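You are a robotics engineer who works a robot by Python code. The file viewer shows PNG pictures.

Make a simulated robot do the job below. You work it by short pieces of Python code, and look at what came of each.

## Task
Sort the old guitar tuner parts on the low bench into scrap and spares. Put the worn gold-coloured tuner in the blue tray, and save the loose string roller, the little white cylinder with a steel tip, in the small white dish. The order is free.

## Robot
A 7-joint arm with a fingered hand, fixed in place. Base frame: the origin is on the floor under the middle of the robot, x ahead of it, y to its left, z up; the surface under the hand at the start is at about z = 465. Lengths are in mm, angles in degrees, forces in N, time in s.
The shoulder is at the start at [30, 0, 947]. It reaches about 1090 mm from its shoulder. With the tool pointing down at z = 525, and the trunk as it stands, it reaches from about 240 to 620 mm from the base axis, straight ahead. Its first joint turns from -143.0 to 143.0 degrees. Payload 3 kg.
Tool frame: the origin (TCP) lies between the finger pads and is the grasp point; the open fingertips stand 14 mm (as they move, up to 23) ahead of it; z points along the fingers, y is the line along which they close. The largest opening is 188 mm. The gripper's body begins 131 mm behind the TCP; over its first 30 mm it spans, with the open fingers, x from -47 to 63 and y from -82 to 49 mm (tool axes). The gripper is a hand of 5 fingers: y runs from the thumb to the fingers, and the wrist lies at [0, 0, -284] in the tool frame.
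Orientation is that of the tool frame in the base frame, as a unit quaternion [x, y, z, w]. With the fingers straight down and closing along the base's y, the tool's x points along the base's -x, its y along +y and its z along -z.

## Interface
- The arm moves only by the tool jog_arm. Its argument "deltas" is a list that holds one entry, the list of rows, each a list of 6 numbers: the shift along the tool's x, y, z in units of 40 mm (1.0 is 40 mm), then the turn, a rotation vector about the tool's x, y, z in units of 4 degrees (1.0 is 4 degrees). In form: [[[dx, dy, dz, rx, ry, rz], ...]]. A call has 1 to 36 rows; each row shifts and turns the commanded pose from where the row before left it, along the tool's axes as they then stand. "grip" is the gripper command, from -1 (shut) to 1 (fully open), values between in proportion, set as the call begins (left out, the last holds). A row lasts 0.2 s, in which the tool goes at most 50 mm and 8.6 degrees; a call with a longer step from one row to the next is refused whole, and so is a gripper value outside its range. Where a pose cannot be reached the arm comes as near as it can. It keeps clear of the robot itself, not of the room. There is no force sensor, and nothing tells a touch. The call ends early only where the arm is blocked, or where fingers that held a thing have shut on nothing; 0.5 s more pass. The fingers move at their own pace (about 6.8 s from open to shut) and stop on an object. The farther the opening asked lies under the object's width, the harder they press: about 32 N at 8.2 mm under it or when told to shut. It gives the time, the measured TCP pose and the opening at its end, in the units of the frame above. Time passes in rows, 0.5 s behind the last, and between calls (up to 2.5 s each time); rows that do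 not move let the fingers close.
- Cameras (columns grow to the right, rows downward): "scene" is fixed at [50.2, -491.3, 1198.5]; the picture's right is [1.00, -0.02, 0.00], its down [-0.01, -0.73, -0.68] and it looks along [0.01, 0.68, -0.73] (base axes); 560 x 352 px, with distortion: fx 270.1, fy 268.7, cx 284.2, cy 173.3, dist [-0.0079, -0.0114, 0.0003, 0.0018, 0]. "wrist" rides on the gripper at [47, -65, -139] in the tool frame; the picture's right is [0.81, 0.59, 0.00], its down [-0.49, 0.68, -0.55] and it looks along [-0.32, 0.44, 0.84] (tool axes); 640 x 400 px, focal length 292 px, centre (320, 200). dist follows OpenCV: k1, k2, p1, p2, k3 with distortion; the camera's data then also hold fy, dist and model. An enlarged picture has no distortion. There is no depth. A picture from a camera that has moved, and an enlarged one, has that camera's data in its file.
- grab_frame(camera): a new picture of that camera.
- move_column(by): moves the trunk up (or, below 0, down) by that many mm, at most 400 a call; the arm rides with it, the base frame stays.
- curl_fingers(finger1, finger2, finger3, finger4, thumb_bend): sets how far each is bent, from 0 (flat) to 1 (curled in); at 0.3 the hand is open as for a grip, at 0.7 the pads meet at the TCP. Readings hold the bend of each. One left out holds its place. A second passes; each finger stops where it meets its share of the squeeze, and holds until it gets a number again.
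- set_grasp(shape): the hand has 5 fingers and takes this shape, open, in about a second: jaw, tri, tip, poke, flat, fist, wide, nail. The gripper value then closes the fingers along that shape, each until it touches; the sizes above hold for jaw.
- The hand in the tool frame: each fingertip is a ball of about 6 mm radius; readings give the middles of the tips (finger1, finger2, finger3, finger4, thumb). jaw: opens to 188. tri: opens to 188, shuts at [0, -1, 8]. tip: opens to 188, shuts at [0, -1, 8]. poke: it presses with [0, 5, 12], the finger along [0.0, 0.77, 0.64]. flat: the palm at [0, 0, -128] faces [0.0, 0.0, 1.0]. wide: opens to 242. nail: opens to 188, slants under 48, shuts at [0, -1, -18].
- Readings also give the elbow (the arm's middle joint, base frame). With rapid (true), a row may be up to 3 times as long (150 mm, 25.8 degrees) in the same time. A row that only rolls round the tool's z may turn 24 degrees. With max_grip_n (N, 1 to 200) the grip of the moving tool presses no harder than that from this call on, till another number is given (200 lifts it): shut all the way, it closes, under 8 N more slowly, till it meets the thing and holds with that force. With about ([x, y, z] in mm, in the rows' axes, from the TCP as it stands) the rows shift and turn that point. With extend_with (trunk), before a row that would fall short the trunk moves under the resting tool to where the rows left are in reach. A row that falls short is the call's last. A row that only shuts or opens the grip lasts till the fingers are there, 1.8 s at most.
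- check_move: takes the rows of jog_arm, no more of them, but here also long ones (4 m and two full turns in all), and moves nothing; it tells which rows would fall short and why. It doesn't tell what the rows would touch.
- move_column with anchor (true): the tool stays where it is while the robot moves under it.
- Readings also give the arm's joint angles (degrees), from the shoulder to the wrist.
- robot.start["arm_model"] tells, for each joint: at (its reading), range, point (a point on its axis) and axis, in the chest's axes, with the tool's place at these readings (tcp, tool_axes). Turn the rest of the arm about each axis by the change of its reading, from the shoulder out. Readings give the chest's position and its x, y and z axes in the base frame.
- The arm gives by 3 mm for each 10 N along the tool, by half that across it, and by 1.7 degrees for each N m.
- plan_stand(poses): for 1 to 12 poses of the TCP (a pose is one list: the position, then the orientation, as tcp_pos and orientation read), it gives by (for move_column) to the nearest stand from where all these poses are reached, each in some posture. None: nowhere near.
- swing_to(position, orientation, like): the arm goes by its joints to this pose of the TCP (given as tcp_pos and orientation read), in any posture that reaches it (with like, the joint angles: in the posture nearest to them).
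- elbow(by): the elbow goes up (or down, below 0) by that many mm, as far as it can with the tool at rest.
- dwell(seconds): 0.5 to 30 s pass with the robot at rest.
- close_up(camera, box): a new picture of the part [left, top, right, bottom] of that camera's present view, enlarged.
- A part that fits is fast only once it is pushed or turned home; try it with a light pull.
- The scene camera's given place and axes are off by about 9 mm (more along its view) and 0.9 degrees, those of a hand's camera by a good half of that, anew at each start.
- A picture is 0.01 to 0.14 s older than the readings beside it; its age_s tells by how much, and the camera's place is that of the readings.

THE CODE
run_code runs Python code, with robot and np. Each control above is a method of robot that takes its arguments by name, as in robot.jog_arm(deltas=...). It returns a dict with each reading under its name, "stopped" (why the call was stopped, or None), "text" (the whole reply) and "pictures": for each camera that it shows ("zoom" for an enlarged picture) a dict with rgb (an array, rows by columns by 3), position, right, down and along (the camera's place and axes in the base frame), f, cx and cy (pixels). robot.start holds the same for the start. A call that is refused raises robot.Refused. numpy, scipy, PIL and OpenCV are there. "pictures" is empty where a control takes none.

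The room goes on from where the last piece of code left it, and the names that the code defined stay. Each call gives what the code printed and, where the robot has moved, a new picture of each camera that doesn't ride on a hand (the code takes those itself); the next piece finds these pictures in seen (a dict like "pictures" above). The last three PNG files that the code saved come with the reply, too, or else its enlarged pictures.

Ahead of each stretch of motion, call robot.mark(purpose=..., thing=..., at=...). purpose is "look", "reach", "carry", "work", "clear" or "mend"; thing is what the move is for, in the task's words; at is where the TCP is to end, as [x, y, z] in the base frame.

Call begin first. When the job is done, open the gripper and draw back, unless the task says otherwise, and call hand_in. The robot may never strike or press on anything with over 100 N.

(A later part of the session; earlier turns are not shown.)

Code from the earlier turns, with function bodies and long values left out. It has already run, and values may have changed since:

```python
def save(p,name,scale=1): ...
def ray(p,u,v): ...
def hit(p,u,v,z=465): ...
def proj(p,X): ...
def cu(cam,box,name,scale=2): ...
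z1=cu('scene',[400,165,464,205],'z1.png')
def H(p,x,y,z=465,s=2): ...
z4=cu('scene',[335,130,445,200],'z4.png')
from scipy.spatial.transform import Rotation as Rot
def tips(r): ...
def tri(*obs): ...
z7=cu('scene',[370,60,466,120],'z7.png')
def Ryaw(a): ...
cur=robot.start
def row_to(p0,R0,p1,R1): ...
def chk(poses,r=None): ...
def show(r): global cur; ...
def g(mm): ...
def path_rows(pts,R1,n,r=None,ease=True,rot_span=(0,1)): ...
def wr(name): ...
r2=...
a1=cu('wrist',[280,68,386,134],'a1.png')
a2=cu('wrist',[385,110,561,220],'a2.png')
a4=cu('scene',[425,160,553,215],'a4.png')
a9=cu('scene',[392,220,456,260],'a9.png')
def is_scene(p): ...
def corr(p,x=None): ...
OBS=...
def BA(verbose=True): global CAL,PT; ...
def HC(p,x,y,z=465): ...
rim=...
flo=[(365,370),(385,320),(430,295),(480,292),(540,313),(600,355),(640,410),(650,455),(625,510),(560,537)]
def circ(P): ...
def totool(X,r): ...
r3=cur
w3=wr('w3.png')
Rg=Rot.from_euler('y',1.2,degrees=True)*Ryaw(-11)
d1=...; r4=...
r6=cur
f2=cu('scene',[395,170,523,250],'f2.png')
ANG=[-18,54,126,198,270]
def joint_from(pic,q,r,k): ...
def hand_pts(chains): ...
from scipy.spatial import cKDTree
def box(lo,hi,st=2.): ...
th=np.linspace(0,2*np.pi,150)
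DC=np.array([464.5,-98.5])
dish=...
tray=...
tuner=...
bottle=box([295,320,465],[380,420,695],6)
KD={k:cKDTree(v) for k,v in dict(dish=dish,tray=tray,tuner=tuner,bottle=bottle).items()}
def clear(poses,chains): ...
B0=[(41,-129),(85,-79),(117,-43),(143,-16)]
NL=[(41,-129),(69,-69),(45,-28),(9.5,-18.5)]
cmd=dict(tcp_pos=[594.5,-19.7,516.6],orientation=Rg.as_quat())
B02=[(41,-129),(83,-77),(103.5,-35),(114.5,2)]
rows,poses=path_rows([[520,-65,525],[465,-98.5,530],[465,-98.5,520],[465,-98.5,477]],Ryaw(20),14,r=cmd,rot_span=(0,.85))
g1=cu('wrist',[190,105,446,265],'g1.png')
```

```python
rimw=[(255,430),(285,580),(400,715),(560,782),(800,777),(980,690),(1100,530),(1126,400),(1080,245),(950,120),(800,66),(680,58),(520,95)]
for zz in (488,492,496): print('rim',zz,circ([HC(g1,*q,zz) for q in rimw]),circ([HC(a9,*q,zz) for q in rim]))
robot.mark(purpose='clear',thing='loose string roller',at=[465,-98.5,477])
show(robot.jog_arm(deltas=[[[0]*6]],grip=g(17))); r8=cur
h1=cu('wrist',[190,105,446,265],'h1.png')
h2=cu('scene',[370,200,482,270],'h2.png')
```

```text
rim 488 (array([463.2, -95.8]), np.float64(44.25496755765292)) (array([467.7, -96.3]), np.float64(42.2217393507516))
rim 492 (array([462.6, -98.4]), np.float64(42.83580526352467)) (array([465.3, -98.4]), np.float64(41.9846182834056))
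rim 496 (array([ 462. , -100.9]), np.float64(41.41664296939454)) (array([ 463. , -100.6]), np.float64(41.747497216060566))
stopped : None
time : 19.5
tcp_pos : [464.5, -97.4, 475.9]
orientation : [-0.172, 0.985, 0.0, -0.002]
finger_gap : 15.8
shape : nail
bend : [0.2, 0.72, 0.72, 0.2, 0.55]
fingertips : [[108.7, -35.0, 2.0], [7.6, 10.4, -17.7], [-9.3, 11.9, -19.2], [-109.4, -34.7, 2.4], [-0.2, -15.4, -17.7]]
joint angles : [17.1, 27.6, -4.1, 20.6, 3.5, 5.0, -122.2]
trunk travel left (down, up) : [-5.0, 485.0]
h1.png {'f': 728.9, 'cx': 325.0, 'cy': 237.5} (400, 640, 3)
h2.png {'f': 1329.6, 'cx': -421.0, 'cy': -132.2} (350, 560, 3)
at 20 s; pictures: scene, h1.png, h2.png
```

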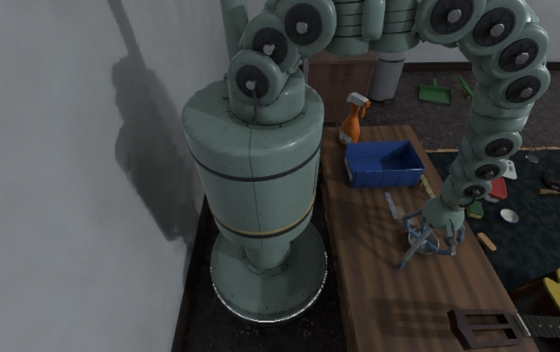

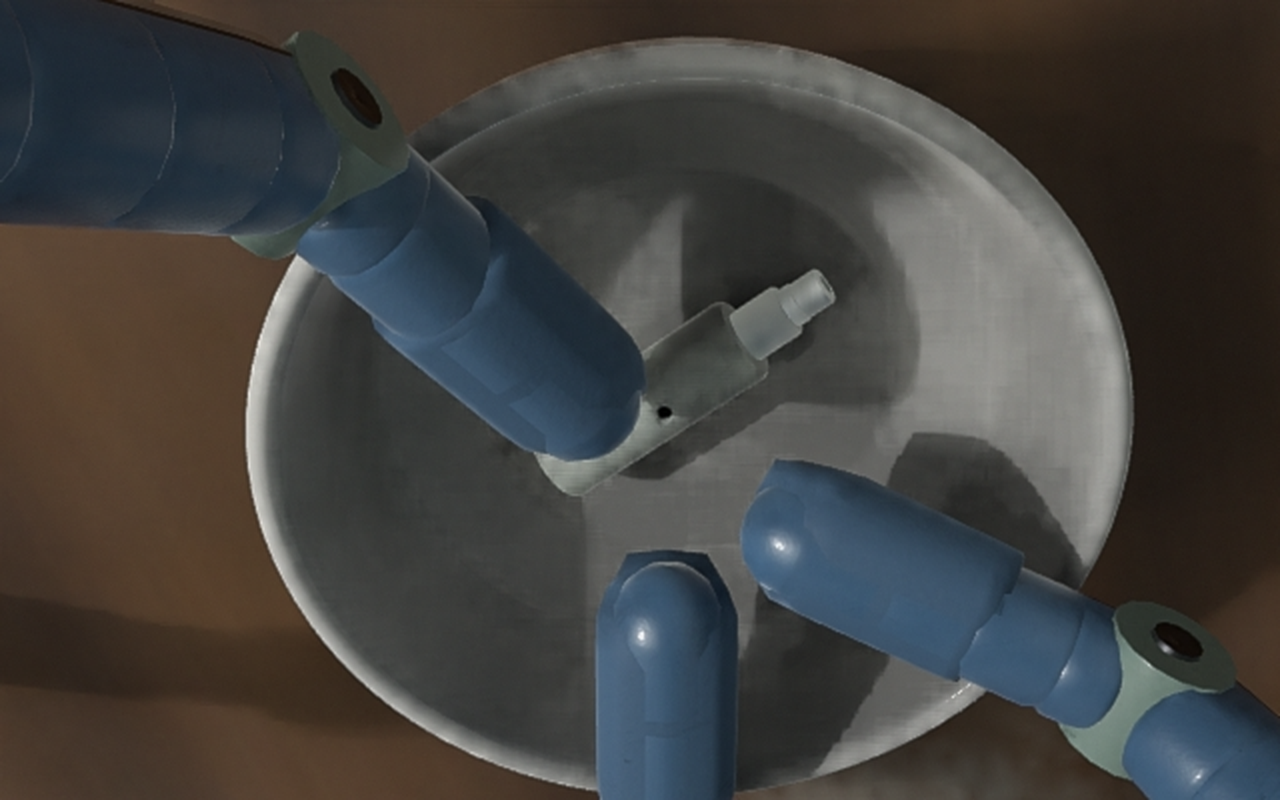

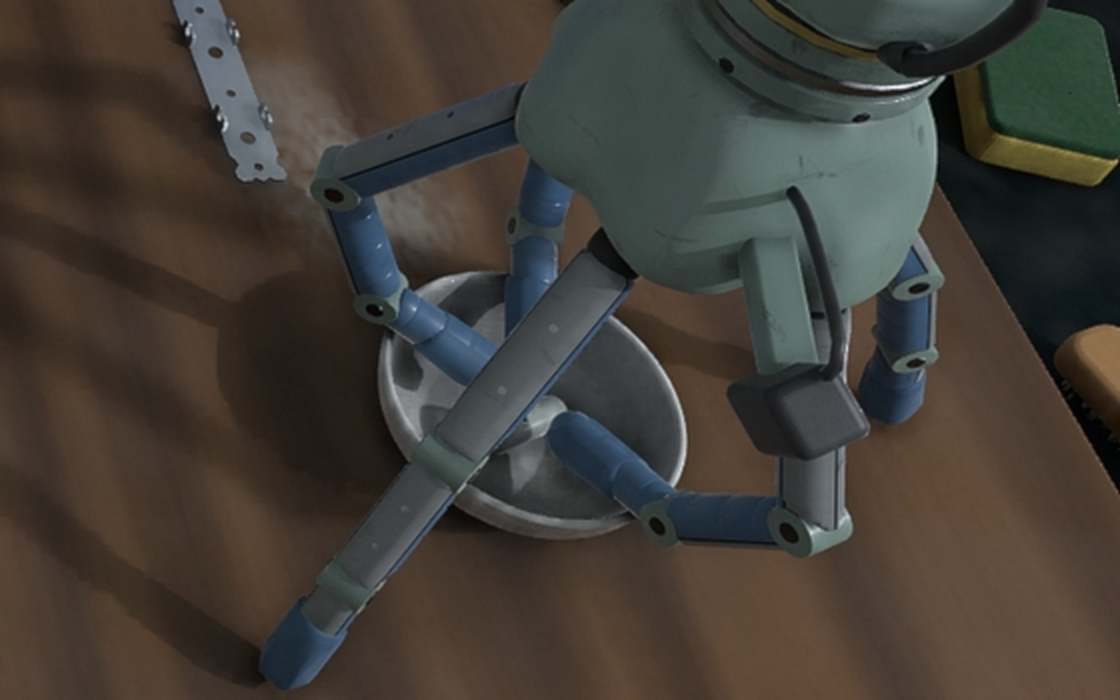

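```python
cmd=dict(tcp_pos=[465,-98.5,477],orientation=Ryaw(20).as_quat())
rowsA,posesA=path_rows([[465,-98.5,530],[478,-75,565]],Ryaw(32),6,r=cmd,rot_span=(.3,1))
cmdB=dict(tcp_pos=[478,-75,565],orientation=Ryaw(32).as_quat())
rowsB,posesB=path_rows([[510,-20,610],[550.4,80,615],[550.4,82,560]],Ryaw(90),26,r=cmdB,rot_span=(0,.8))
B03=[(41,-129),(80,-74),(95.5,-28.5),(100,8)];TR=[(41,-129),(60,-65),(48,-19),(22,8)]
print(clear(posesA,[B02,NL,NL,B02,NL]))
for i in range(0,26,2):
    s=min(1,max(0,(i*0.2-0.3)/5.7));ch=(np.array(B03)*(1-s)+np.array(TR)*s).tolist();print(i,posesB[i][0],clear(posesB[i:i+2],[B0,ch,ch,B0,ch]))
c=robot.check_move(deltas=[rowsA+rowsB+[[0,0,1.45,0,0,0]]])['text'];print(c)
```

```text
{'dish': (11.9, 'row', 0, 'finger', 3), 'tray': (146.6, 'row', 5, 'finger', 3), 'tuner': (107.3, 'row', 0, 'finger', 3), 'bottle': (335.0, 'row', 5, 'finger', 3), 'table': 12.1}
0 [479.1 -73.2 566.5] {'dish': (74.5, 'row', 0, 'finger', 5), 'tray': (88.7, 'row', 1, 'finger', 3), 'tuner': (78.6, 'row', 0, 'finger', 3), 'bottle': (301.4, 'row', 1, 'finger', 3), 'table': 86.5}
2 [482.7 -66.8 571.2] {'dish': (78.1, 'row', 0, 'finger', 5), 'tray': (82.6, 'row', 1, 'finger', 3), 'tuner': (81.5, 'row', 0, 'finger', 3), 'bottle': (294.2, 'row', 1, 'finger', 3), 'table': 91.2}
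4 [488.  -56.9 577.5] {'dish': (82.9, 'row', 0, 'finger', 5), 'tray': (78.6, 'row', 1, 'finger', 3), 'tuner': (86.3, 'row', 0, 'finger', 3), 'bottle': (288.5, 'row', 1, 'finger', 3), 'table': 97.5}
6 [494.7 -44.  584.3] {'dish': (87.6, 'row', 0, 'finger', 2), 'tray': (73.5, 'row', 1, 'finger', 3), 'tuner': (91.3, 'row', 0, 'finger', 3), 'bottle': (281.0, 'row', 1, 'finger', 3), 'table': 104.3}
8 [502.4 -28.3 590.7] {'dish': (91.9, 'row', 0, 'finger', 2), 'tray': (67.8, 'row', 1, 'finger', 3), 'tuner': (95.8, 'row', 0, 'finger', 3), 'bottle': (270.9, 'row', 1, 'finger', 3), 'table': 110.7}
10 [510.8 -10.7 595.8] {'dish': (96.9, 'row', 0, 'finger', 2), 'tray': (61.8, 'row', 1, 'finger', 3), 'tuner': (99.2, 'row', 0, 'finger', 3), 'bottle': (260.8, 'row', 1, 'finger', 3), 'table': 115.8}
12 [519.5   8.2 599.1] {'dish': (102.4, 'row', 0, 'finger', 2), 'tray': (55.4, 'row', 1, 'finger', 3), 'tuner': (100.4, 'row', 0, 'finger', 3), 'bottle': (251.4, 'row', 1, 'finger', 3), 'table': 119.1}
14 [528.   27.4 599.9] {'dish': (108.4, 'row', 0, 'finger', 2), 'tray': (48.0, 'row', 1, 'finger', 3), 'tuner': (92.5, 'row', 1, 'finger', 5), 'bottle': (243.2, 'row', 1, 'finger', 3), 'table': 119.2}
16 [535.9  45.9 597.6] {'dish': (115.0, 'row', 0, 'finger', 2), 'tray': (39.3, 'row', 1, 'finger', 3), 'tuner': (85.4, 'row', 1, 'finger', 5), 'bottle': (236.9, 'row', 1, 'finger', 3), 'table': 115.1}
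18 [542.6  62.1 591.7] {'dish': (121.3, 'row', 0, 'finger', 2), 'tray': (27.9, 'row', 1, 'finger', 3), 'tuner': (78.7, 'row', 1, 'finger', 5), 'bottle': (231.0, 'row', 1, 'finger', 3), 'table': 107.2}
20 [547.4  74.  582. ] {'dish': (127.8, 'row', 0, 'finger', 2), 'tray': (16.3, 'row', 1, 'finger', 3), 'tuner': (66.7, 'row', 1, 'finger', 2), 'bottle': (226.1, 'row', 1, 'finger', 3), 'table': 96.5}
22 [549.8  80.1 571.1] {'dish': (123.5, 'row', 1, 'finger', 1), 'tray': (11.4, 'row', 1, 'finger', 3), 'tuner': (54.7, 'row', 1, 'finger', 2), 'bottle': (224.9, 'row', 1, 'finger', 3), 'table': 86.3}
24 [550.4  81.8 562.6] {'dish': (119.5, 'row', 1, 'finger', 1), 'tray': (11.3, 'row', 1, 'finger', 3), 'tuner': (47.0, 'row', 1, 'finger', 2), 'bottle': (225.7, 'row', 1, 'finger', 3), 'table': 80.0}
every row is in reach
fingertips at the last pose, as now bent (base frame): [[586.0, -25.0, 499.0], [540.0, 76.0, 519.0], [539.0, 93.0, 520.0], [586.0, 193.0, 499.0], [566.0, 84.0, 519.0]]
at 20 s; pictures: scene
```

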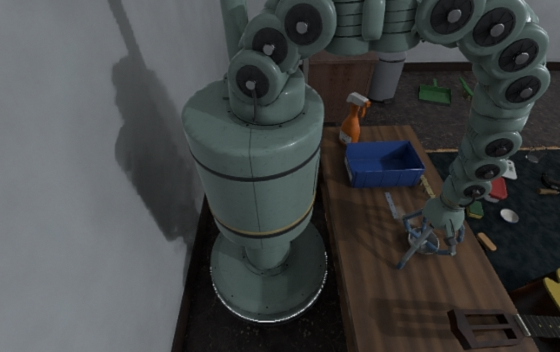

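```python
robot.mark(purpose='clear',thing='loose string roller',at=[478,-75,565])
r=robot.jog_arm(deltas=[rowsA]);print(r['stopped'],r['tcp_pos'])
if not r['stopped']:
    robot.mark(purpose='reach',thing='worn gold-coloured tuner',at=[550.4,83,503])
    r=robot.set_grasp(shape='tri');print(r['fingertips'],r['finger_gap'])
    rowsB,posesB=path_rows([[505,-25,605],[550.4,80,615],[550.4,82,570]],Ryaw(90),22,r=cmdB,rot_span=(0,.85))
    if r['finger_gap']<120: rowsB,posesB=path_rows([[505,-25,605],[550.4,80,615],[550.4,82,570]],Ryaw(90),14,r=cmdB,rot_span=(0,.9))
    show(robot.jog_arm(deltas=[rowsB],grip=g(30),max_grip_n=12)); r9=cur
    w9=wr('w9.png')
    i1=cu('scene',[385,115,545,215],'i1.png')
    i2=cu('wrist',[220,75,476,235],'i2.png')
    print(tips(cur))
```

```text
None [479.2, -72.5, 564.3]
[[137.3, -45.4, -17.0], [56.5, 78.8, 7.7], [-57.6, 79.6, 7.6], [-135.7, -43.8, -16.3], [-0.5, -98.0, 7.1]] 174.0
stopped : None
time : 27.1
tcp_pos : [551.9, 83.2, 567.3]
orientation : [-0.705, 0.709, -0.002, -0.002]
finger_gap : 27.9
shape : tri
bend : [0.0, 0.64, 0.64, 0.0, 0.64]
fingertips : [[137.3, -45.4, -17.0], [11.5, 17.0, 7.5], [-11.5, 17.3, 7.4], [-135.7, -43.8, -16.3], [0.4, -21.0, 8.2]]
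joint angles : [-9.1, 25.4, -0.1, 16.4, -0.2, 12.7, -170.2]
trunk travel left (down, up) : [-5.0, 485.0]
i1.png {'f': 922.9, 'cx': -344.3, 'cy': 204.2} (350, 560, 3)
i2.png {'f': 728.9, 'cx': 250.0, 'cy': 312.5} (400, 640, 3)
[[596.5 -54.3 585.1]
 [534.8  71.8 559.9]
 [534.7  94.8 559.8]
 [596.5 218.7 582.8]
 [572.9  82.6 559.1]]
at 27 s; pictures: scene, w9.png, i1.png, i2.png
```

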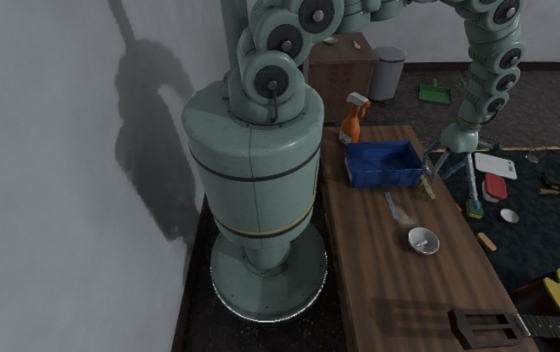

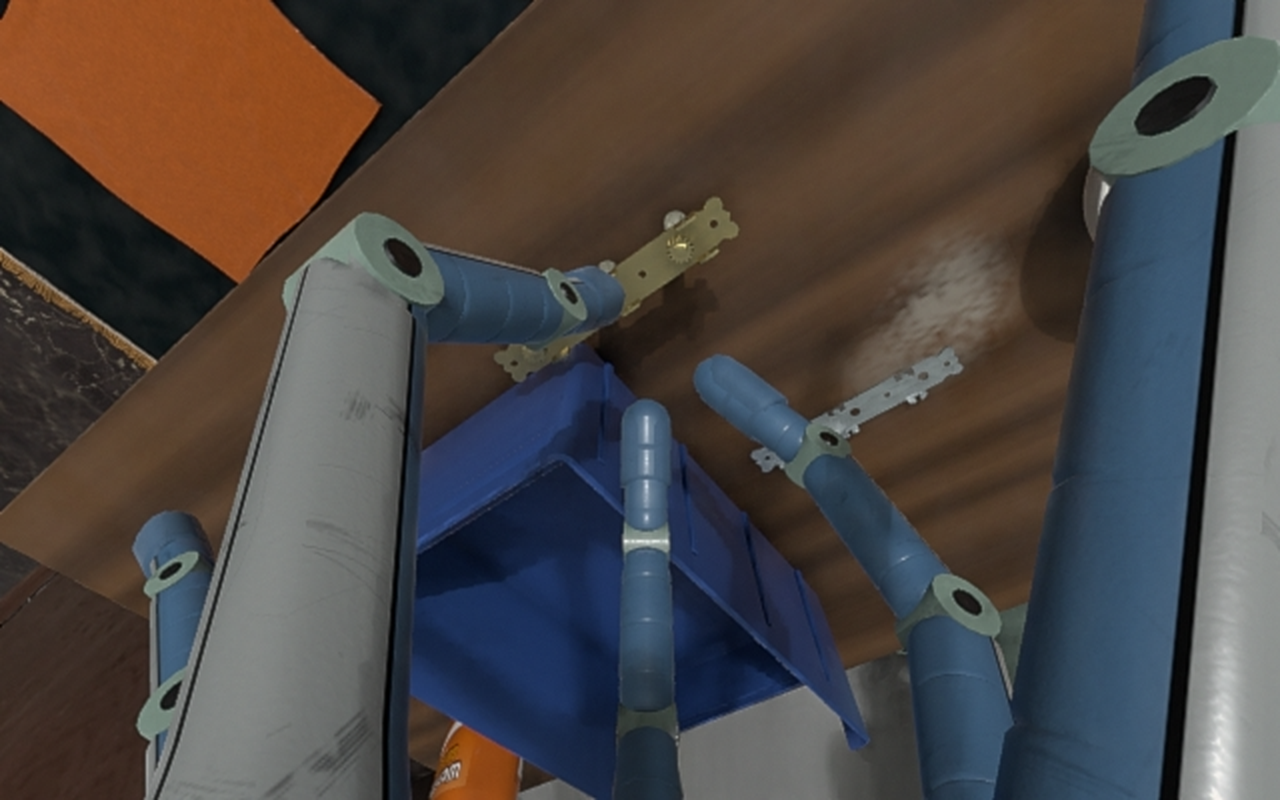

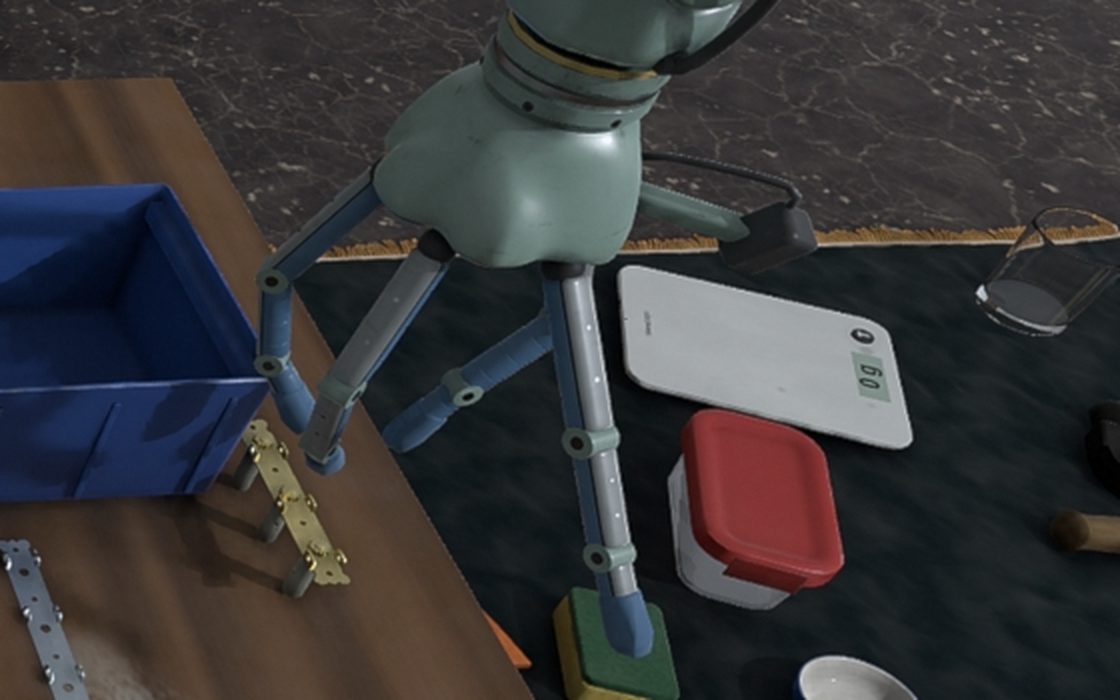

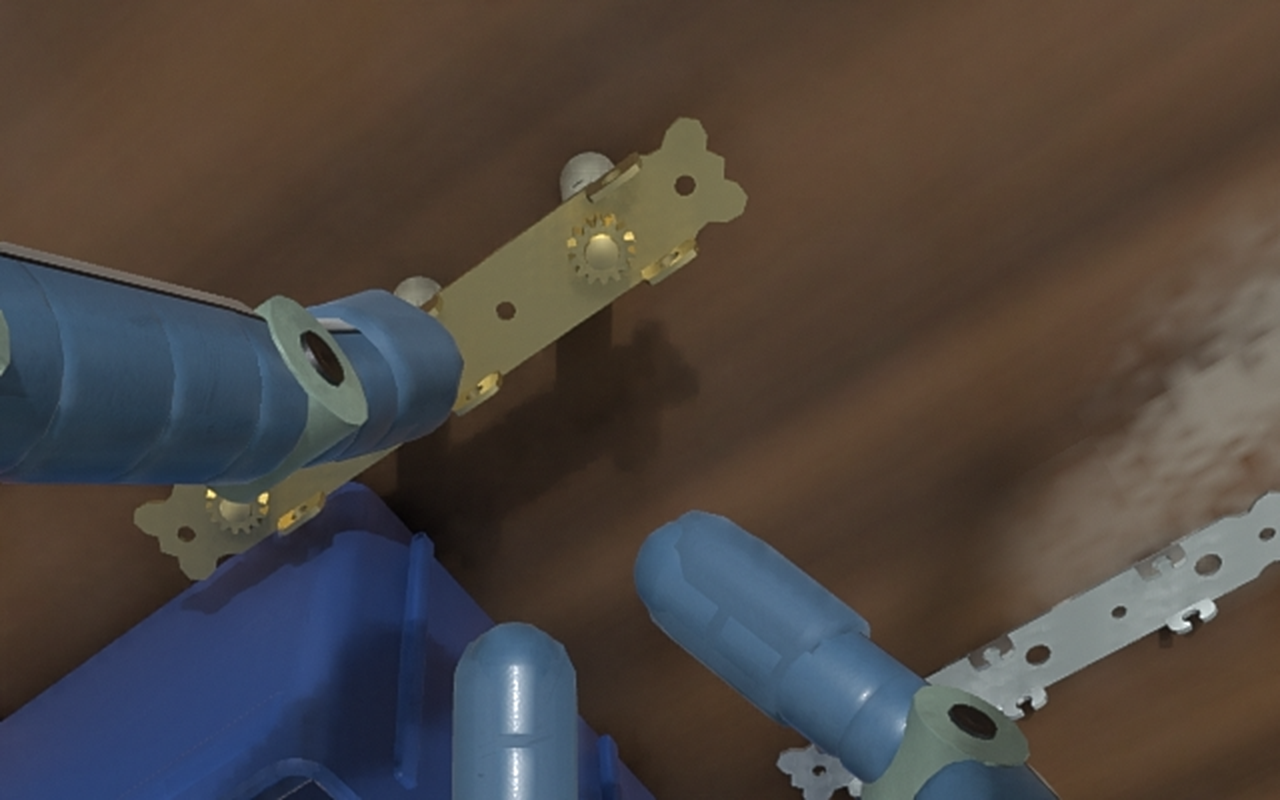

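```python
for k,q in dict(h1=(685,185),h2=(506,311),h4=(187,534),s1=(819,770),s4=(1038,655)).items():
    print(k,proj(corr(i2),PT[k])*2,q,HC(i2,*q,PT[k][2]));OBS[k].append((i2,q[0],q[1],4))
OBS['c1'].append((w9,381,104,2));OBS['btn'].append((i1,862,336,2))
OBS['tn']=[(z1,445,65,4),(a2,862,660,5),(w9,562,456,3)]
OBS['tl']=[(z4,225,418,5),(w9,862,745,4)]
BA()
for k,q in dict(h1=(685,185),h2=(506,311),h4=(187,534)).items(): print(k,HC(i2,*q,PT[k][2]))
print('f3',[joint_from(i1,q,r9,2) for q in[(272,281),(269,366)]],'f2',[joint_from(w9,q,r9,1) for q in[(967,602),(829,438)]],'th',[joint_from(w9,q,r9,4) for q in[(403,257),(568,293)]])
print(robot.check_move(deltas=[[[0]*6]])['text'])
```

```text
h1 [703.7 173.9] (685, 185) [552.1  54.3 498.8]
h2 [521.9 299.2] (506, 311) [551.8  85.9 498.3]
h4 [199.4 523.8] (187, 534) [551.7 150.7 497.8]
s1 [828.9 760.4] (819, 770) [421.3  99.4 467.2]
s4 [1048.2  644.4] (1038, 655) [421.1  49.8 467.2]
cal [2.26, -9.71, 1.95, 0.22, 0.08, 1.26, -2.22, -0.71, 0.72, -0.02, 0.13, 0.29] rms 12.232990362947058
h1 [550.9  52.8 497.2] [0.3 0.4 1. ] [[-0.0, -0.0], [-0.0, 0.0], [6.0, 8.0], [-1.0, -7.0], [4.0, -1.0]]
h2 [551.1  84.5 496.7] [0.4 0.5 1. ] [[-0.0, 1.0], [0.0, 1.0], [4.0, 7.0], [4.0, -2.0]]
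h3 [551.2 119.7 496.7] [0.4 0.7 1.1] [[-0.0, 0.0], [-0.0, -0.0], [4.0, 6.0]]
h4 [551.3 149.6 496.3] [0.5 0.7 1.1] [[-0.0, 1.0], [0.0, 1.0], [3.0, 5.0], [2.0, -2.0]]
s1 [420.7  98.4 466.5] [0.5 0.6 0.9] [[-0.0, -1.0], [-0.0, -0.0], [2.0, 0.0]]
s2 [420.6  83.8 466.7] [0.5 0.6 0.9] [[-0.0, -0.0], [-0.0, -0.0]]
s3 [420.6  66.7 466.8] [0.5 0.6 0.9] [[-0.0, -1.0], [-0.0, -0.0]]
s4 [420.5  48.7 466.7] [0.5 0.5 0.9] [[-0.0, -0.0], [-0.0, 0.0], [2.0, -1.0]]
rh [590.9 -20.3 474.7] [0.4 0.5 1.3] [[1.0, -0.0], [-1.0, -0.0], [8.0, 12.0], [8.0, -17.0]]
c1 [719.9 176.3 239.6] [4.8 2.6 4.8] [[-441.0, -2.0], [-0.0, -149.0], [-3.0, -86.0]]
c2 [986.4 629.7   8.9] [5.7 7.9 8.6] [[-1.0, 1.0], [0.0, -1.0]]
bc [642.1 491.9 461.4] [2.7 3.9 4. ] [[-0.0, -0.0], [-0.0, 0.0]]
tr [530.8 275.5 555.4] [1.7 1.7 3.2] [[-2.0, -0.0], [-1.0, 0.0]]
bowl [1212.4  260.7   43.9] [17.9 10.4 19.2] [[-0.0, 0.0], [-0.0, 0.0]]
btn [1470.4  656.5   24. ] [11.7  9.5  9.5] [[2.0, -0.0], [0.0, -1.0], [2.0, -0.0]]
noz [366.8 327.1 681.6] [0.5 1.  1.4] [[-0.0, -0.0], [-0.0, -0.0]]
tn [535.5 130.7 554.1] [0.6 1.  1.2] [[1.0, -0.0], [2.0, -1.0], [-1.0, -3.0]]
tl [303.6 129.1 554.2] [1.7 2.2 2.4] [[-0.0, -5.0], [2.0, -4.0]]
[[4.0, 10.0], [3.0, 7.0], [1.0, 5.0], [-1.0, 3.0], [-1.0, 2.0], [2.0, 5.0], [-0.0, -3.0], [6.0, -2.0], [-3.0, -6.0], [6.0, 1.0], [4.0, 5.0], [-9.0, 2.0], [-15.0, -1.0], [-3.0, -5.0], [-2.0, -4.0], [8.0, 1.0], [10.0, -3.0], [10.0, -4.0], [5.0, -1.0], [7.0, 1.0], [-17.0, 9.0], [-9.0, 9.0], [-13.0, -14.0]]
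h1 [551.1  53.4 497.2]
h2 [551.1  85.2 496.7]
h4 [551.3 150.1 496.3]
f3 [(62.4, -65.9), (47.6, -20.0)] f2 [(58.3, -69.0), (43.5, -24.7)] th [(62.5, -69.7), (37.2, -32.4)]
every row is in reach
fingertips at the last pose, as now bent (base frame): [[595.0, -54.0, 585.0], [534.0, 71.0, 561.0], [534.0, 95.0, 561.0], [595.0, 219.0, 585.0], [572.0, 83.0, 561.0]]
at 27 s; pictures: scene
```

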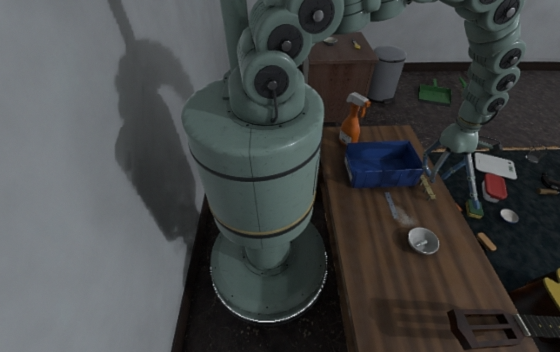

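```python
OBS['c1']=OBS['c1'][:2]
import io,contextlib
with contextlib.redirect_stdout(io.StringIO()): BA()
print({k:PT[k] for k in('h1','h2','h3','h4','tn','tl','tr','s1')})
cmd=dict(tcp_pos=[551.6,83.1,568.0],orientation=Ryaw(90).as_quat())
rows,poses=path_rows([[550,83,535],[550,83,502.7]],Ryaw(90),7,r=cmd)
robot.mark(purpose='reach',thing='worn gold-coloured tuner',at=[550,83,502.7])
show(robot.jog_arm(deltas=[rows])); r10=cur
w10=wr('w10.png')
j1=cu('scene',[395,155,475,205],'j1.png')
j2=cu('wrist',[220,120,412,240],'j2.png')
print(tips(cur),[proj(corr(j2),PT[k])*2 for k in('h1','h2','h3','h4')])
```

```text
{'h1': array([551. ,  52.8, 498. ]), 'h2': array([551.1,  84.4, 497.7]), 'h3': array([551. , 119.5, 497.8]), 'h4': array([551.1, 149.3, 497.6]), 'tn': array([535.2, 130.4, 554.9]), 'tl': array([303.7, 127.9, 555.2]), 'tr': array([531.5, 276.9, 555. ]), 's1': array([421.1,  97.9, 467.2])}
stopped : None
time : 28.9
tcp_pos : [548.8, 83.7, 502.8]
orientation : [-0.705, 0.709, -0.001, -0.002]
finger_gap : 27.9
shape : tri
bend : [0.0, 0.64, 0.64, 0.0, 0.64]
fingertips : [[137.3, -45.4, -17.0], [11.5, 17.0, 7.5], [-11.5, 17.3, 7.4], [-135.7, -43.8, -16.3], [0.4, -21.0, 8.2]]
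joint angles : [-8.5, 29.0, -0.5, 14.5, -0.2, 11.8, -170.0]
trunk travel left (down, up) : [-5.0, 485.0]
j1.png {'f': 1870.7, 'cx': -766.4, 'cy': 128.4} (350, 560, 3)
j2.png {'f': 971.8, 'cx': 333.3, 'cy': 266.7} (400, 640, 3)
[[593.4 -53.8 520.3]
 [531.7  72.3 495.4]
 [531.6  95.3 495.4]
 [593.4 219.2 518.5]
 [569.8  83.1 494.6]] [array([996.5, 205. ]), array([671. , 412.7]), array([354.3, 617.5]), array([116. , 768.9])]
at 29 s; pictures: scene, w10.png, j1.png, j2.png
```

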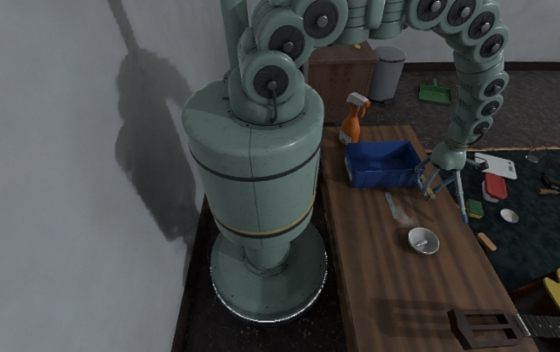

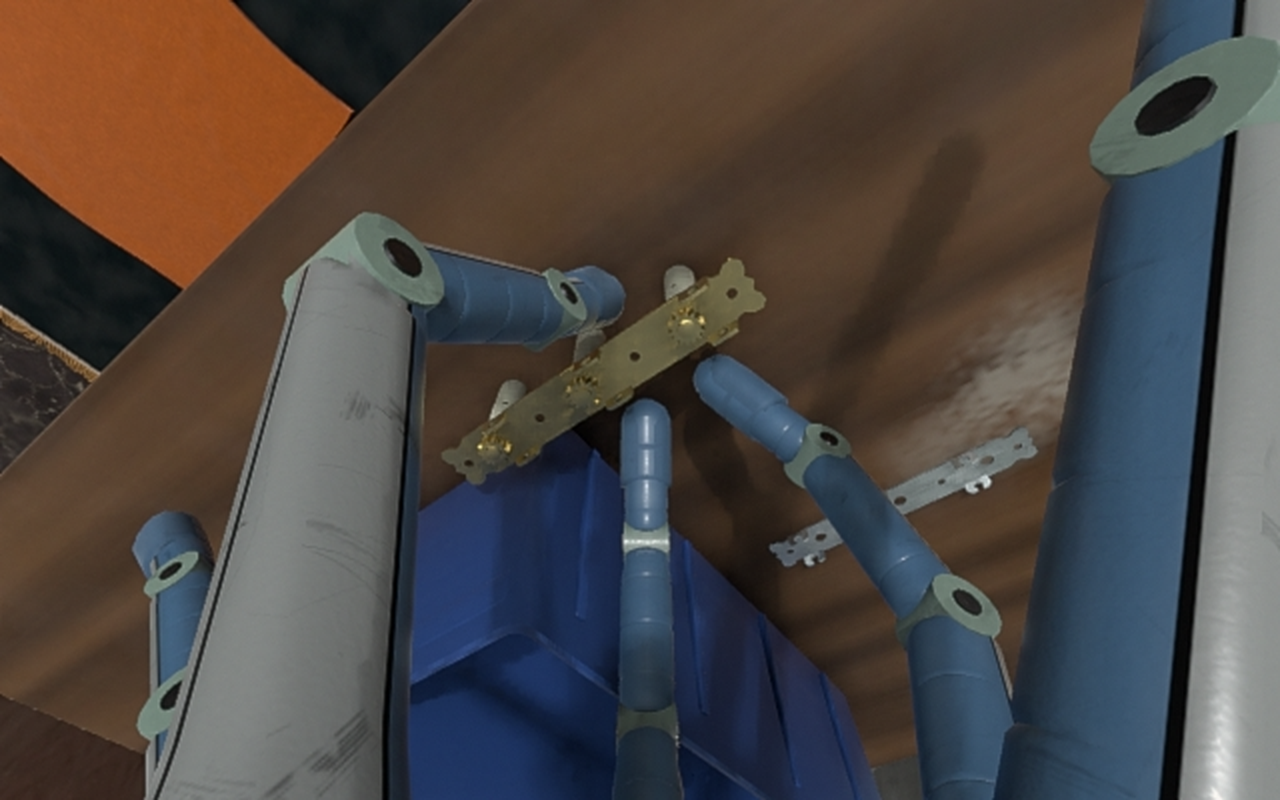

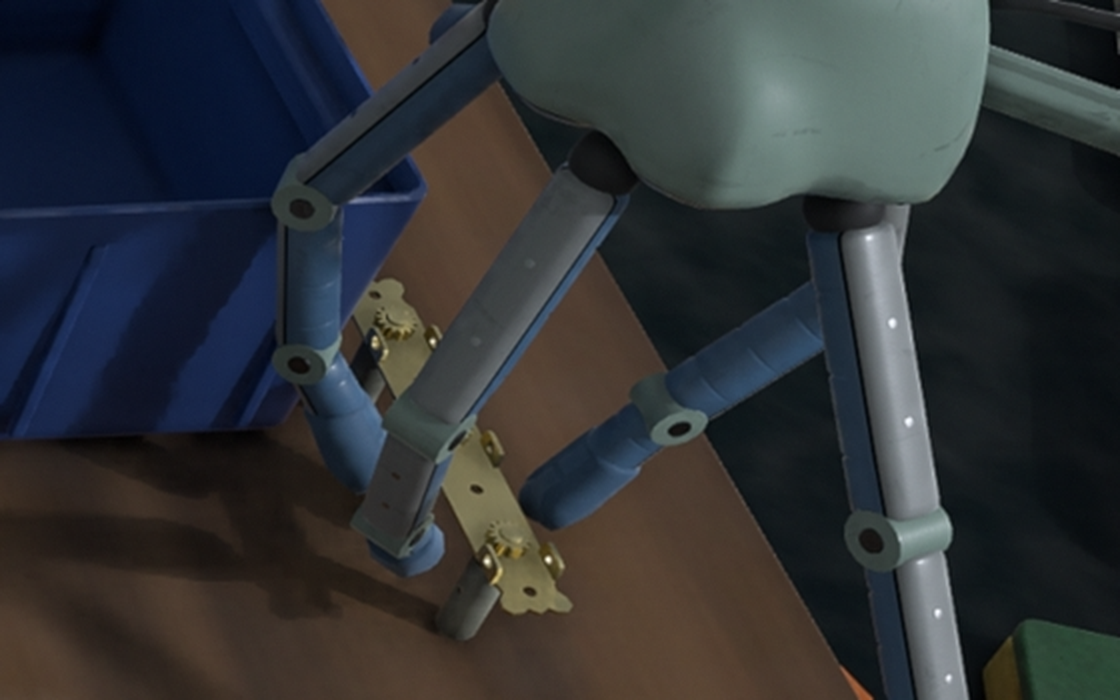

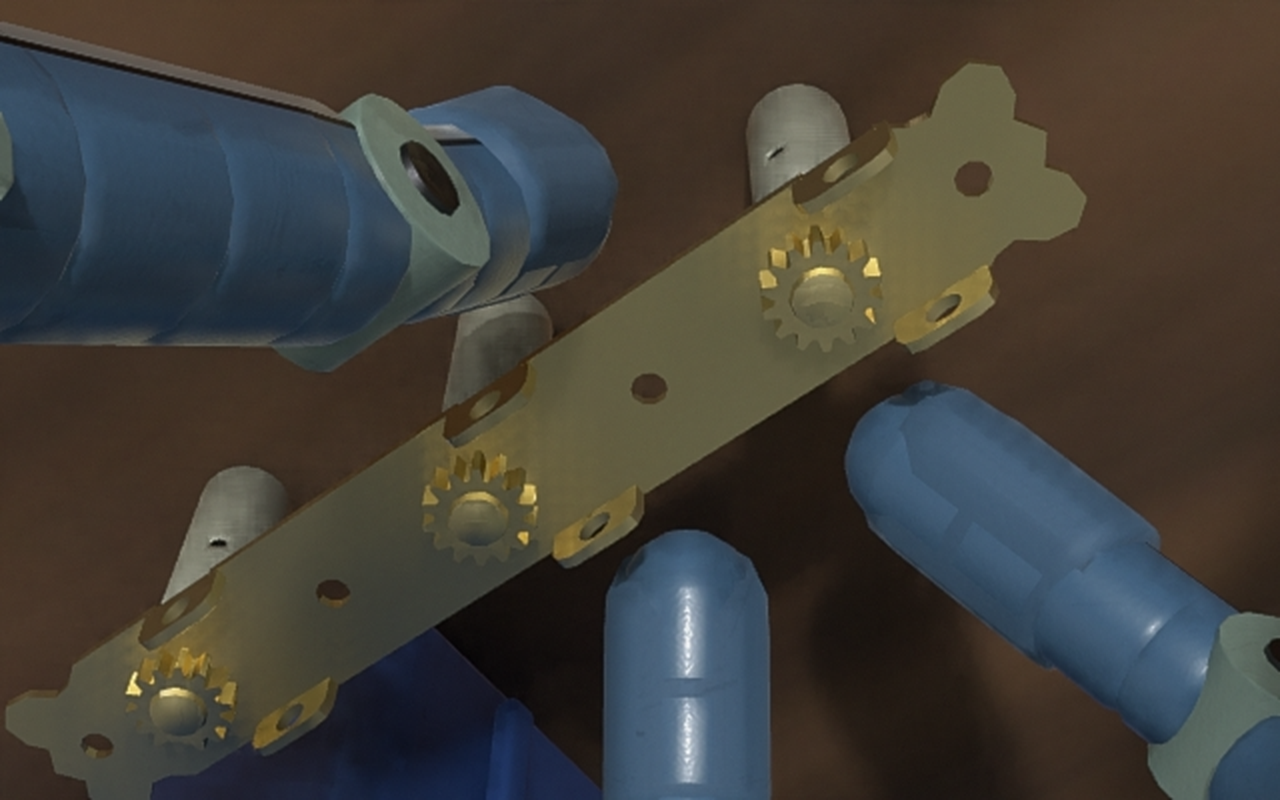

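```python
T10=tips(r10)
for k in (1,2,4): print(k,proj(corr(j1),T10[k])*2,proj(corr(j2),T10[k])*2)
for n,qs,qw in [('h1',(529,591),(973,178)),('h2',(476,489),(649,388)),('h4',(375,295),(97,745)),('thDIP',(679,429),(430,177)),('th',(546,501),(545,208)),('f2',(419,549),(915,462))]:
    X,e=tri((corr(j1),qs[0]/2,qs[1]/2),(corr(j2),qw[0]/2,qw[1]/2));print(n,X,totool(X,r10),e)
X,e=tri((corr(j1),871/2,540/2),(corr(w10),1175/2,105/2));print('f1 PIP',totool(X,r10),e)
X,e=tri((corr(i1),577/2,443/2),(corr(w9),1175/2,105/2));print('f1 PIP before',totool(X,r9),e)
X,e=tri((corr(i1),467/2,396/2),(corr(w9),568/2,293/2));print('thDIP before',totool(X,r9),e)
print(totool(j2['position'],r10),totool(w9['position'],r9),totool(d1['position'],r4),totool(a1['position'],r2),totool(w3['position'],r3))
for p,r in((j2,r10),(w9,r9),(d1,r4),(a1,r2),(w3,r3)): print(np.round(Rot.from_quat(r['orientation']).inv().apply(p['along']),4).tolist())
```

```text
1 [414.  537.3] [914.6 481.8]
2 [376.8 464.6] [701.4 611.7]
4 [550.7 499.8] [545.8 222.6]
h1 [552.6  54.  495.6] [29.6 -4.   7.3] [0.8, 0.8]
h2 [552.7  85.9 495.4] [-2.2 -3.9  7.4] [0.6, 0.6]
h4 [552.9 151.2 494.9] [-67.5  -3.8   7.6] [0.4, 0.4]
thDIP [586.4  78.  525.3] [  5.6 -37.6 -22.6] [0.5, 0.5]
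th [569.9  83.6 492.8] [ -0.  -21.1  10. ] [0.6, 0.6]
f2 [532.8  70.9 493.5] [12.8 16.   9.4] [0.7, 0.7]
f1 PIP [ 82.  -28.3 -72. ] [3.9, 3.9]
f1 PIP before [ 80.4 -26.8 -74. ] [2.8, 2.8]
thDIP before [  4.2 -35.6 -25.1] [0.3, 0.3]
[  47.4  -66.3 -137.6] [  45.4  -63.9 -139.3] [  48.   -64.  -137.5] [  47.1  -64.3 -136.7] [  47.1  -65.2 -136.6]
[-0.3202, 0.4415, 0.8382]
[-0.3221, 0.4433, 0.8365]
[-0.3204, 0.4421, 0.8378]
[-0.3207, 0.4403, 0.8387]
[-0.3204, 0.4405, 0.8386]
at 29 s; pictures: none, as the robot has not moved
```

```python
show(robot.jog_arm(deltas=[[[0,-1.5/40,0,0,0,0],[0]*6,[0]*6,[0]*6]],grip=-1,max_grip_n=12)); r11=cur
k1=cu('scene',[395,155,475,205],'k1.png')
k2=cu('wrist',[220,120,412,240],'k2.png')
print(tips(cur))
```

```text
stopped : None
time : 30.1
tcp_pos : [549.6, 82.3, 501.1]
orientation : [-0.705, 0.709, -0.002, -0.002]
finger_gap : 10.0
shape : tri
bend : [0.09, 0.7, 0.7, 0.07, 0.69]
fingertips : [[123.5, -40.9, -5.1], [4.1, 6.5, 4.9], [-3.9, 5.5, 4.6], [-126.2, -40.4, -7.8], [-0.3, -1.6, 4.8]]
joint angles : [-8.5, 29.0, -0.5, 14.4, -0.2, 11.8, -170.1]
trunk travel left (down, up) : [-5.0, 485.0]
k1.png {'f': 1870.7, 'cx': -766.4, 'cy': 128.4} (350, 560, 3)
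k2.png {'f': 971.8, 'cx': 333.3, 'cy': 266.7} (400, 640, 3)
[[589.8 -41.4 506.9]
 [543.1  78.2 496.2]
 [544.1  86.2 496.5]
 [590.7 208.3 508.2]
 [551.2  82.6 496.3]]
at 30 s; pictures: scene, k1.png, k2.png
```

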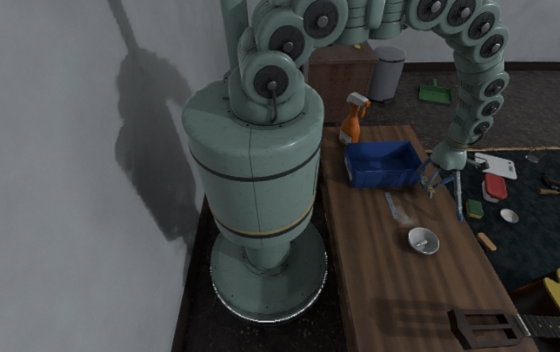

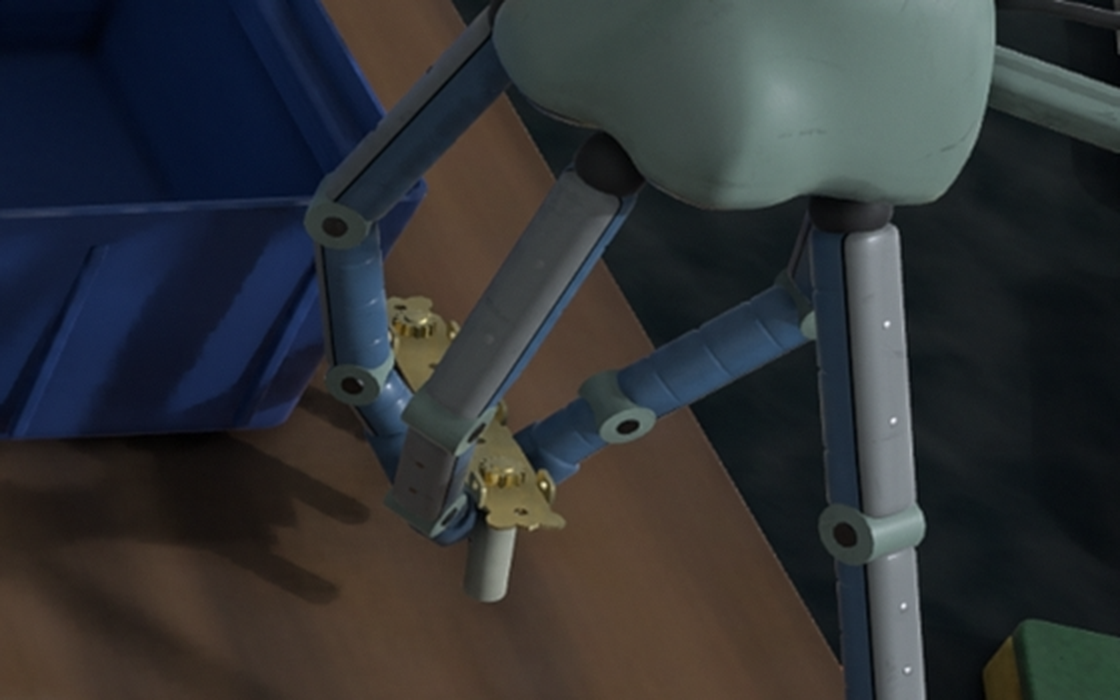

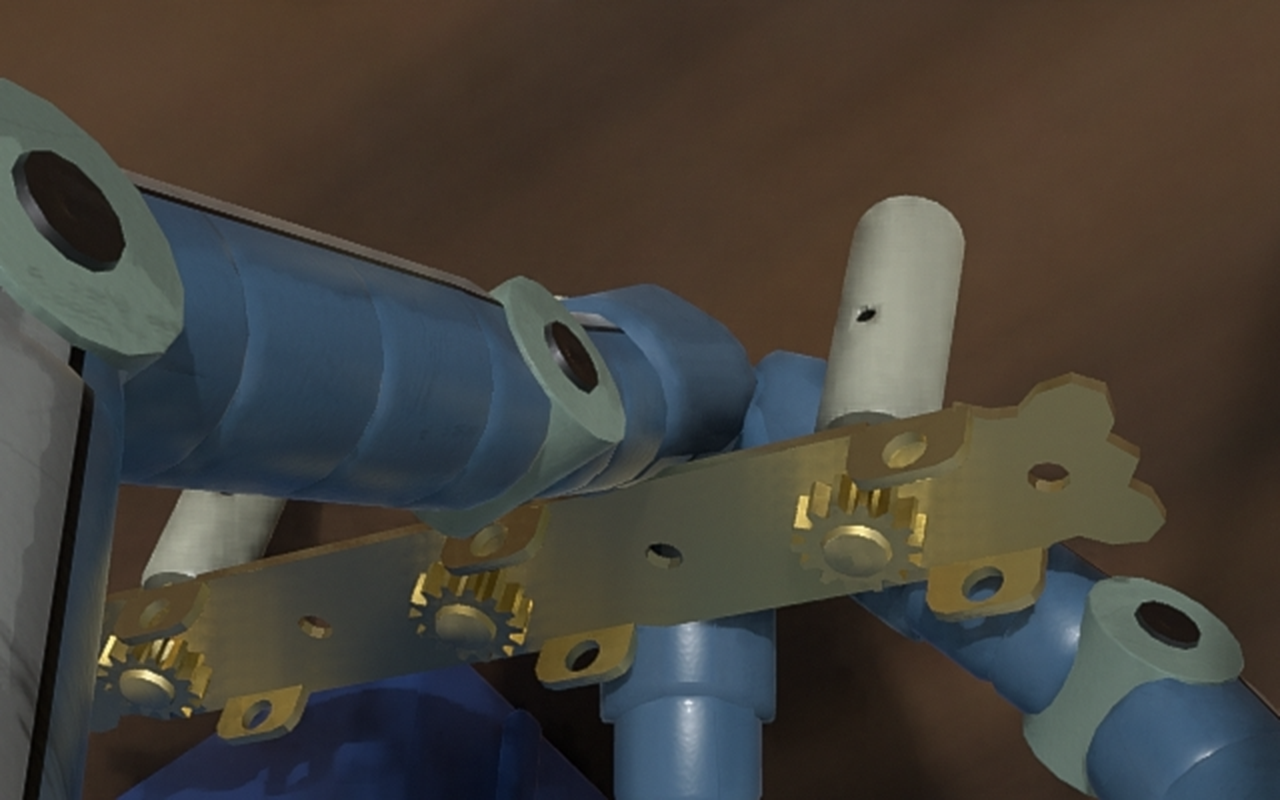

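```python
l1=cu('scene',[405,165,461,200],'l1.png')
l2=cu('wrist',[220,130,412,250],'l2.png')
l3=cu('wrist',[280,155,376,215],'l3.png')
for n,qs,qw in [('h1',(520,512),(1048,477)),('g1',(501,467),(857,548)),('g3',(416,316),(146,686)),('foot1',(486,590),(908,238))]:
    X,e=tri((corr(k1),qs[0]/2,qs[1]/2),(corr(k2),qw[0]/2,qw[1]/2));print(n,X,totool(X,r11),e)
```

```text
l1.png {'f': 2678.9, 'cx': -1197.4, 'cy': 82.9} (350, 560, 3)
l2.png {'f': 971.8, 'cx': 333.3, 'cy': 233.3} (400, 640, 3)
l3.png {'f': 1943.6, 'cx': 266.7, 'cy': 300.0} (400, 640, 3)
h1 [541.5  58.3 521.5] [ 24.2   8.  -20.3] [0.2, 0.2]
g1 [543.6  73.1 520.1] [  9.3   5.9 -19. ] [0.1, 0.1]
g3 [557.  139.4 500. ] [-57.1  -7.    0.8] [0.1, 0.1]
foot1 [547.8  61.7 487.7] [20.5  1.7 13.5] [0.1, 0.1]
at 30 s; pictures: l1.png, l2.png, l3.png
```

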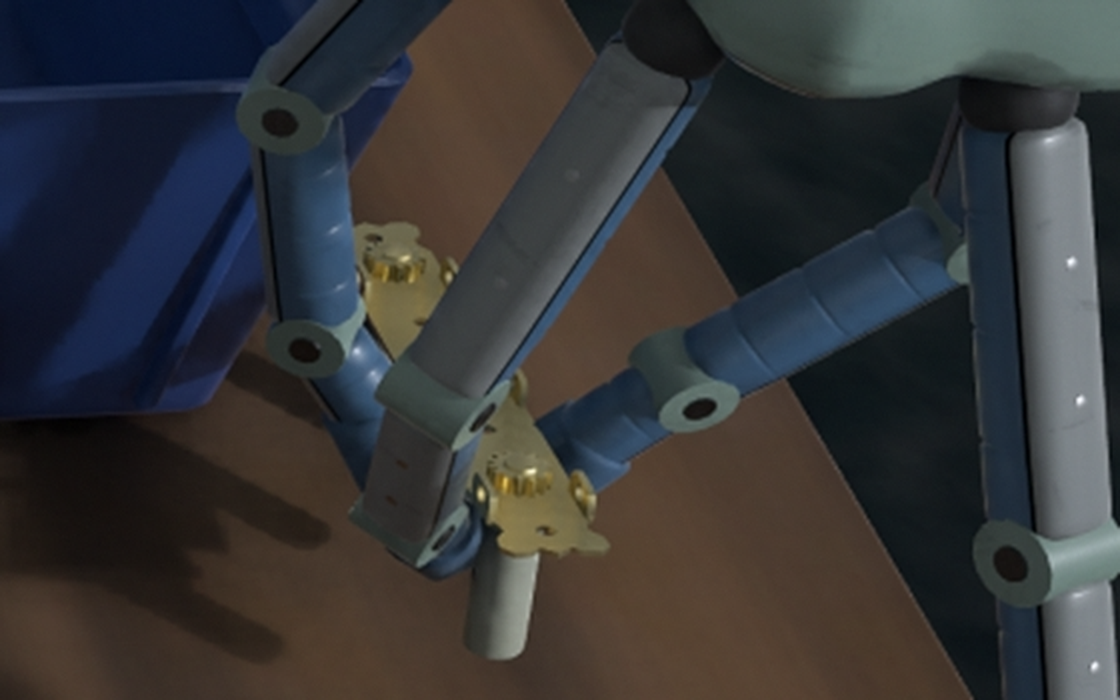

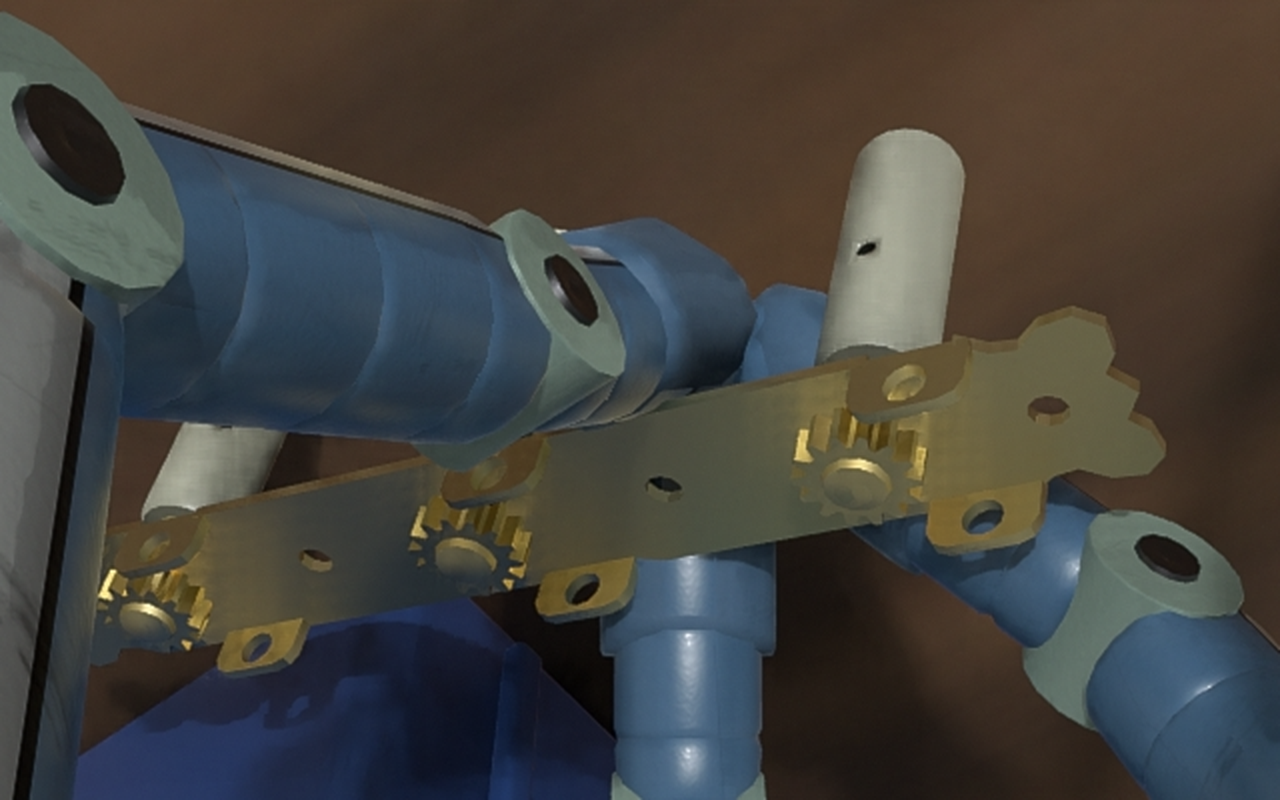

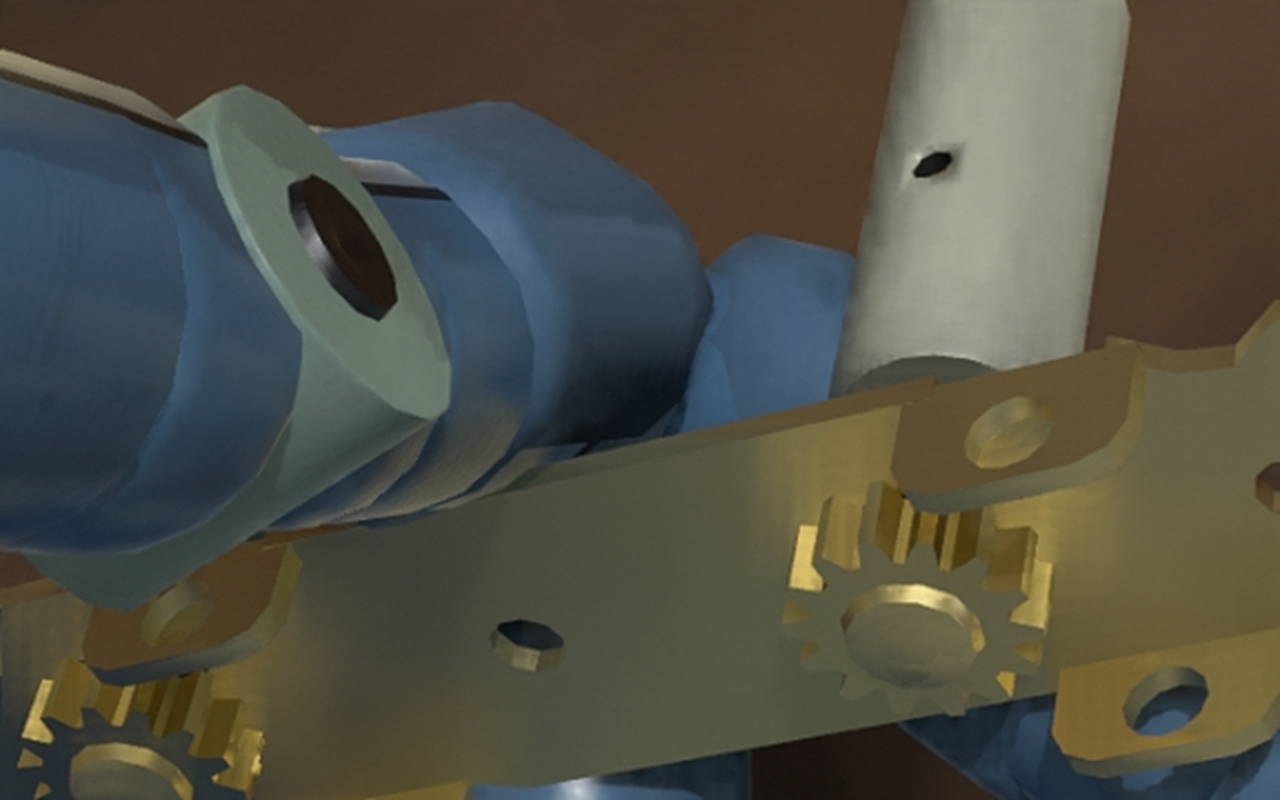

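```python
robot.mark(purpose='mend',thing='worn gold-coloured tuner',at=[551,83,494])
show(robot.jog_arm(deltas=[[[0,-0.3/40,1.5/40,0,0,0]]*5],grip=g(16))); r12=cur
m1=cu('scene',[395,155,475,205],'m1.png')
m2=cu('wrist',[220,120,412,240],'m2.png')
print(tips(cur))
```

```text
stopped : None
time : 31.6
tcp_pos : [552.4, 83.6, 496.5]
orientation : [-0.706, 0.709, 0.001, 0.001]
finger_gap : 15.0
shape : tri
bend : [0.0, 0.67, 0.67, 0.0, 0.67]
fingertips : [[138.1, -44.9, -17.7], [9.3, 11.7, 7.0], [-8.5, 11.6, 8.3], [-137.9, -45.4, -18.3], [-0.4, -14.1, 8.6]]
joint angles : [5.2, 30.0, -10.5, 13.1, 0.1, 12.6, -164.1]
trunk travel left (down, up) : [-5.0, 485.0]
m1.png {'f': 1870.7, 'cx': -766.4, 'cy': 128.4} (350, 560, 3)
m2.png {'f': 971.8, 'cx': 333.3, 'cy': 266.7} (400, 640, 3)
[[596.7 -54.7 513.8]
 [540.7  74.4 489.5]
 [540.8  92.2 488.2]
 [598.4 221.3 515.2]
 [566.5  84.  487.9]]
at 32 s; pictures: scene, m1.png, m2.png
```

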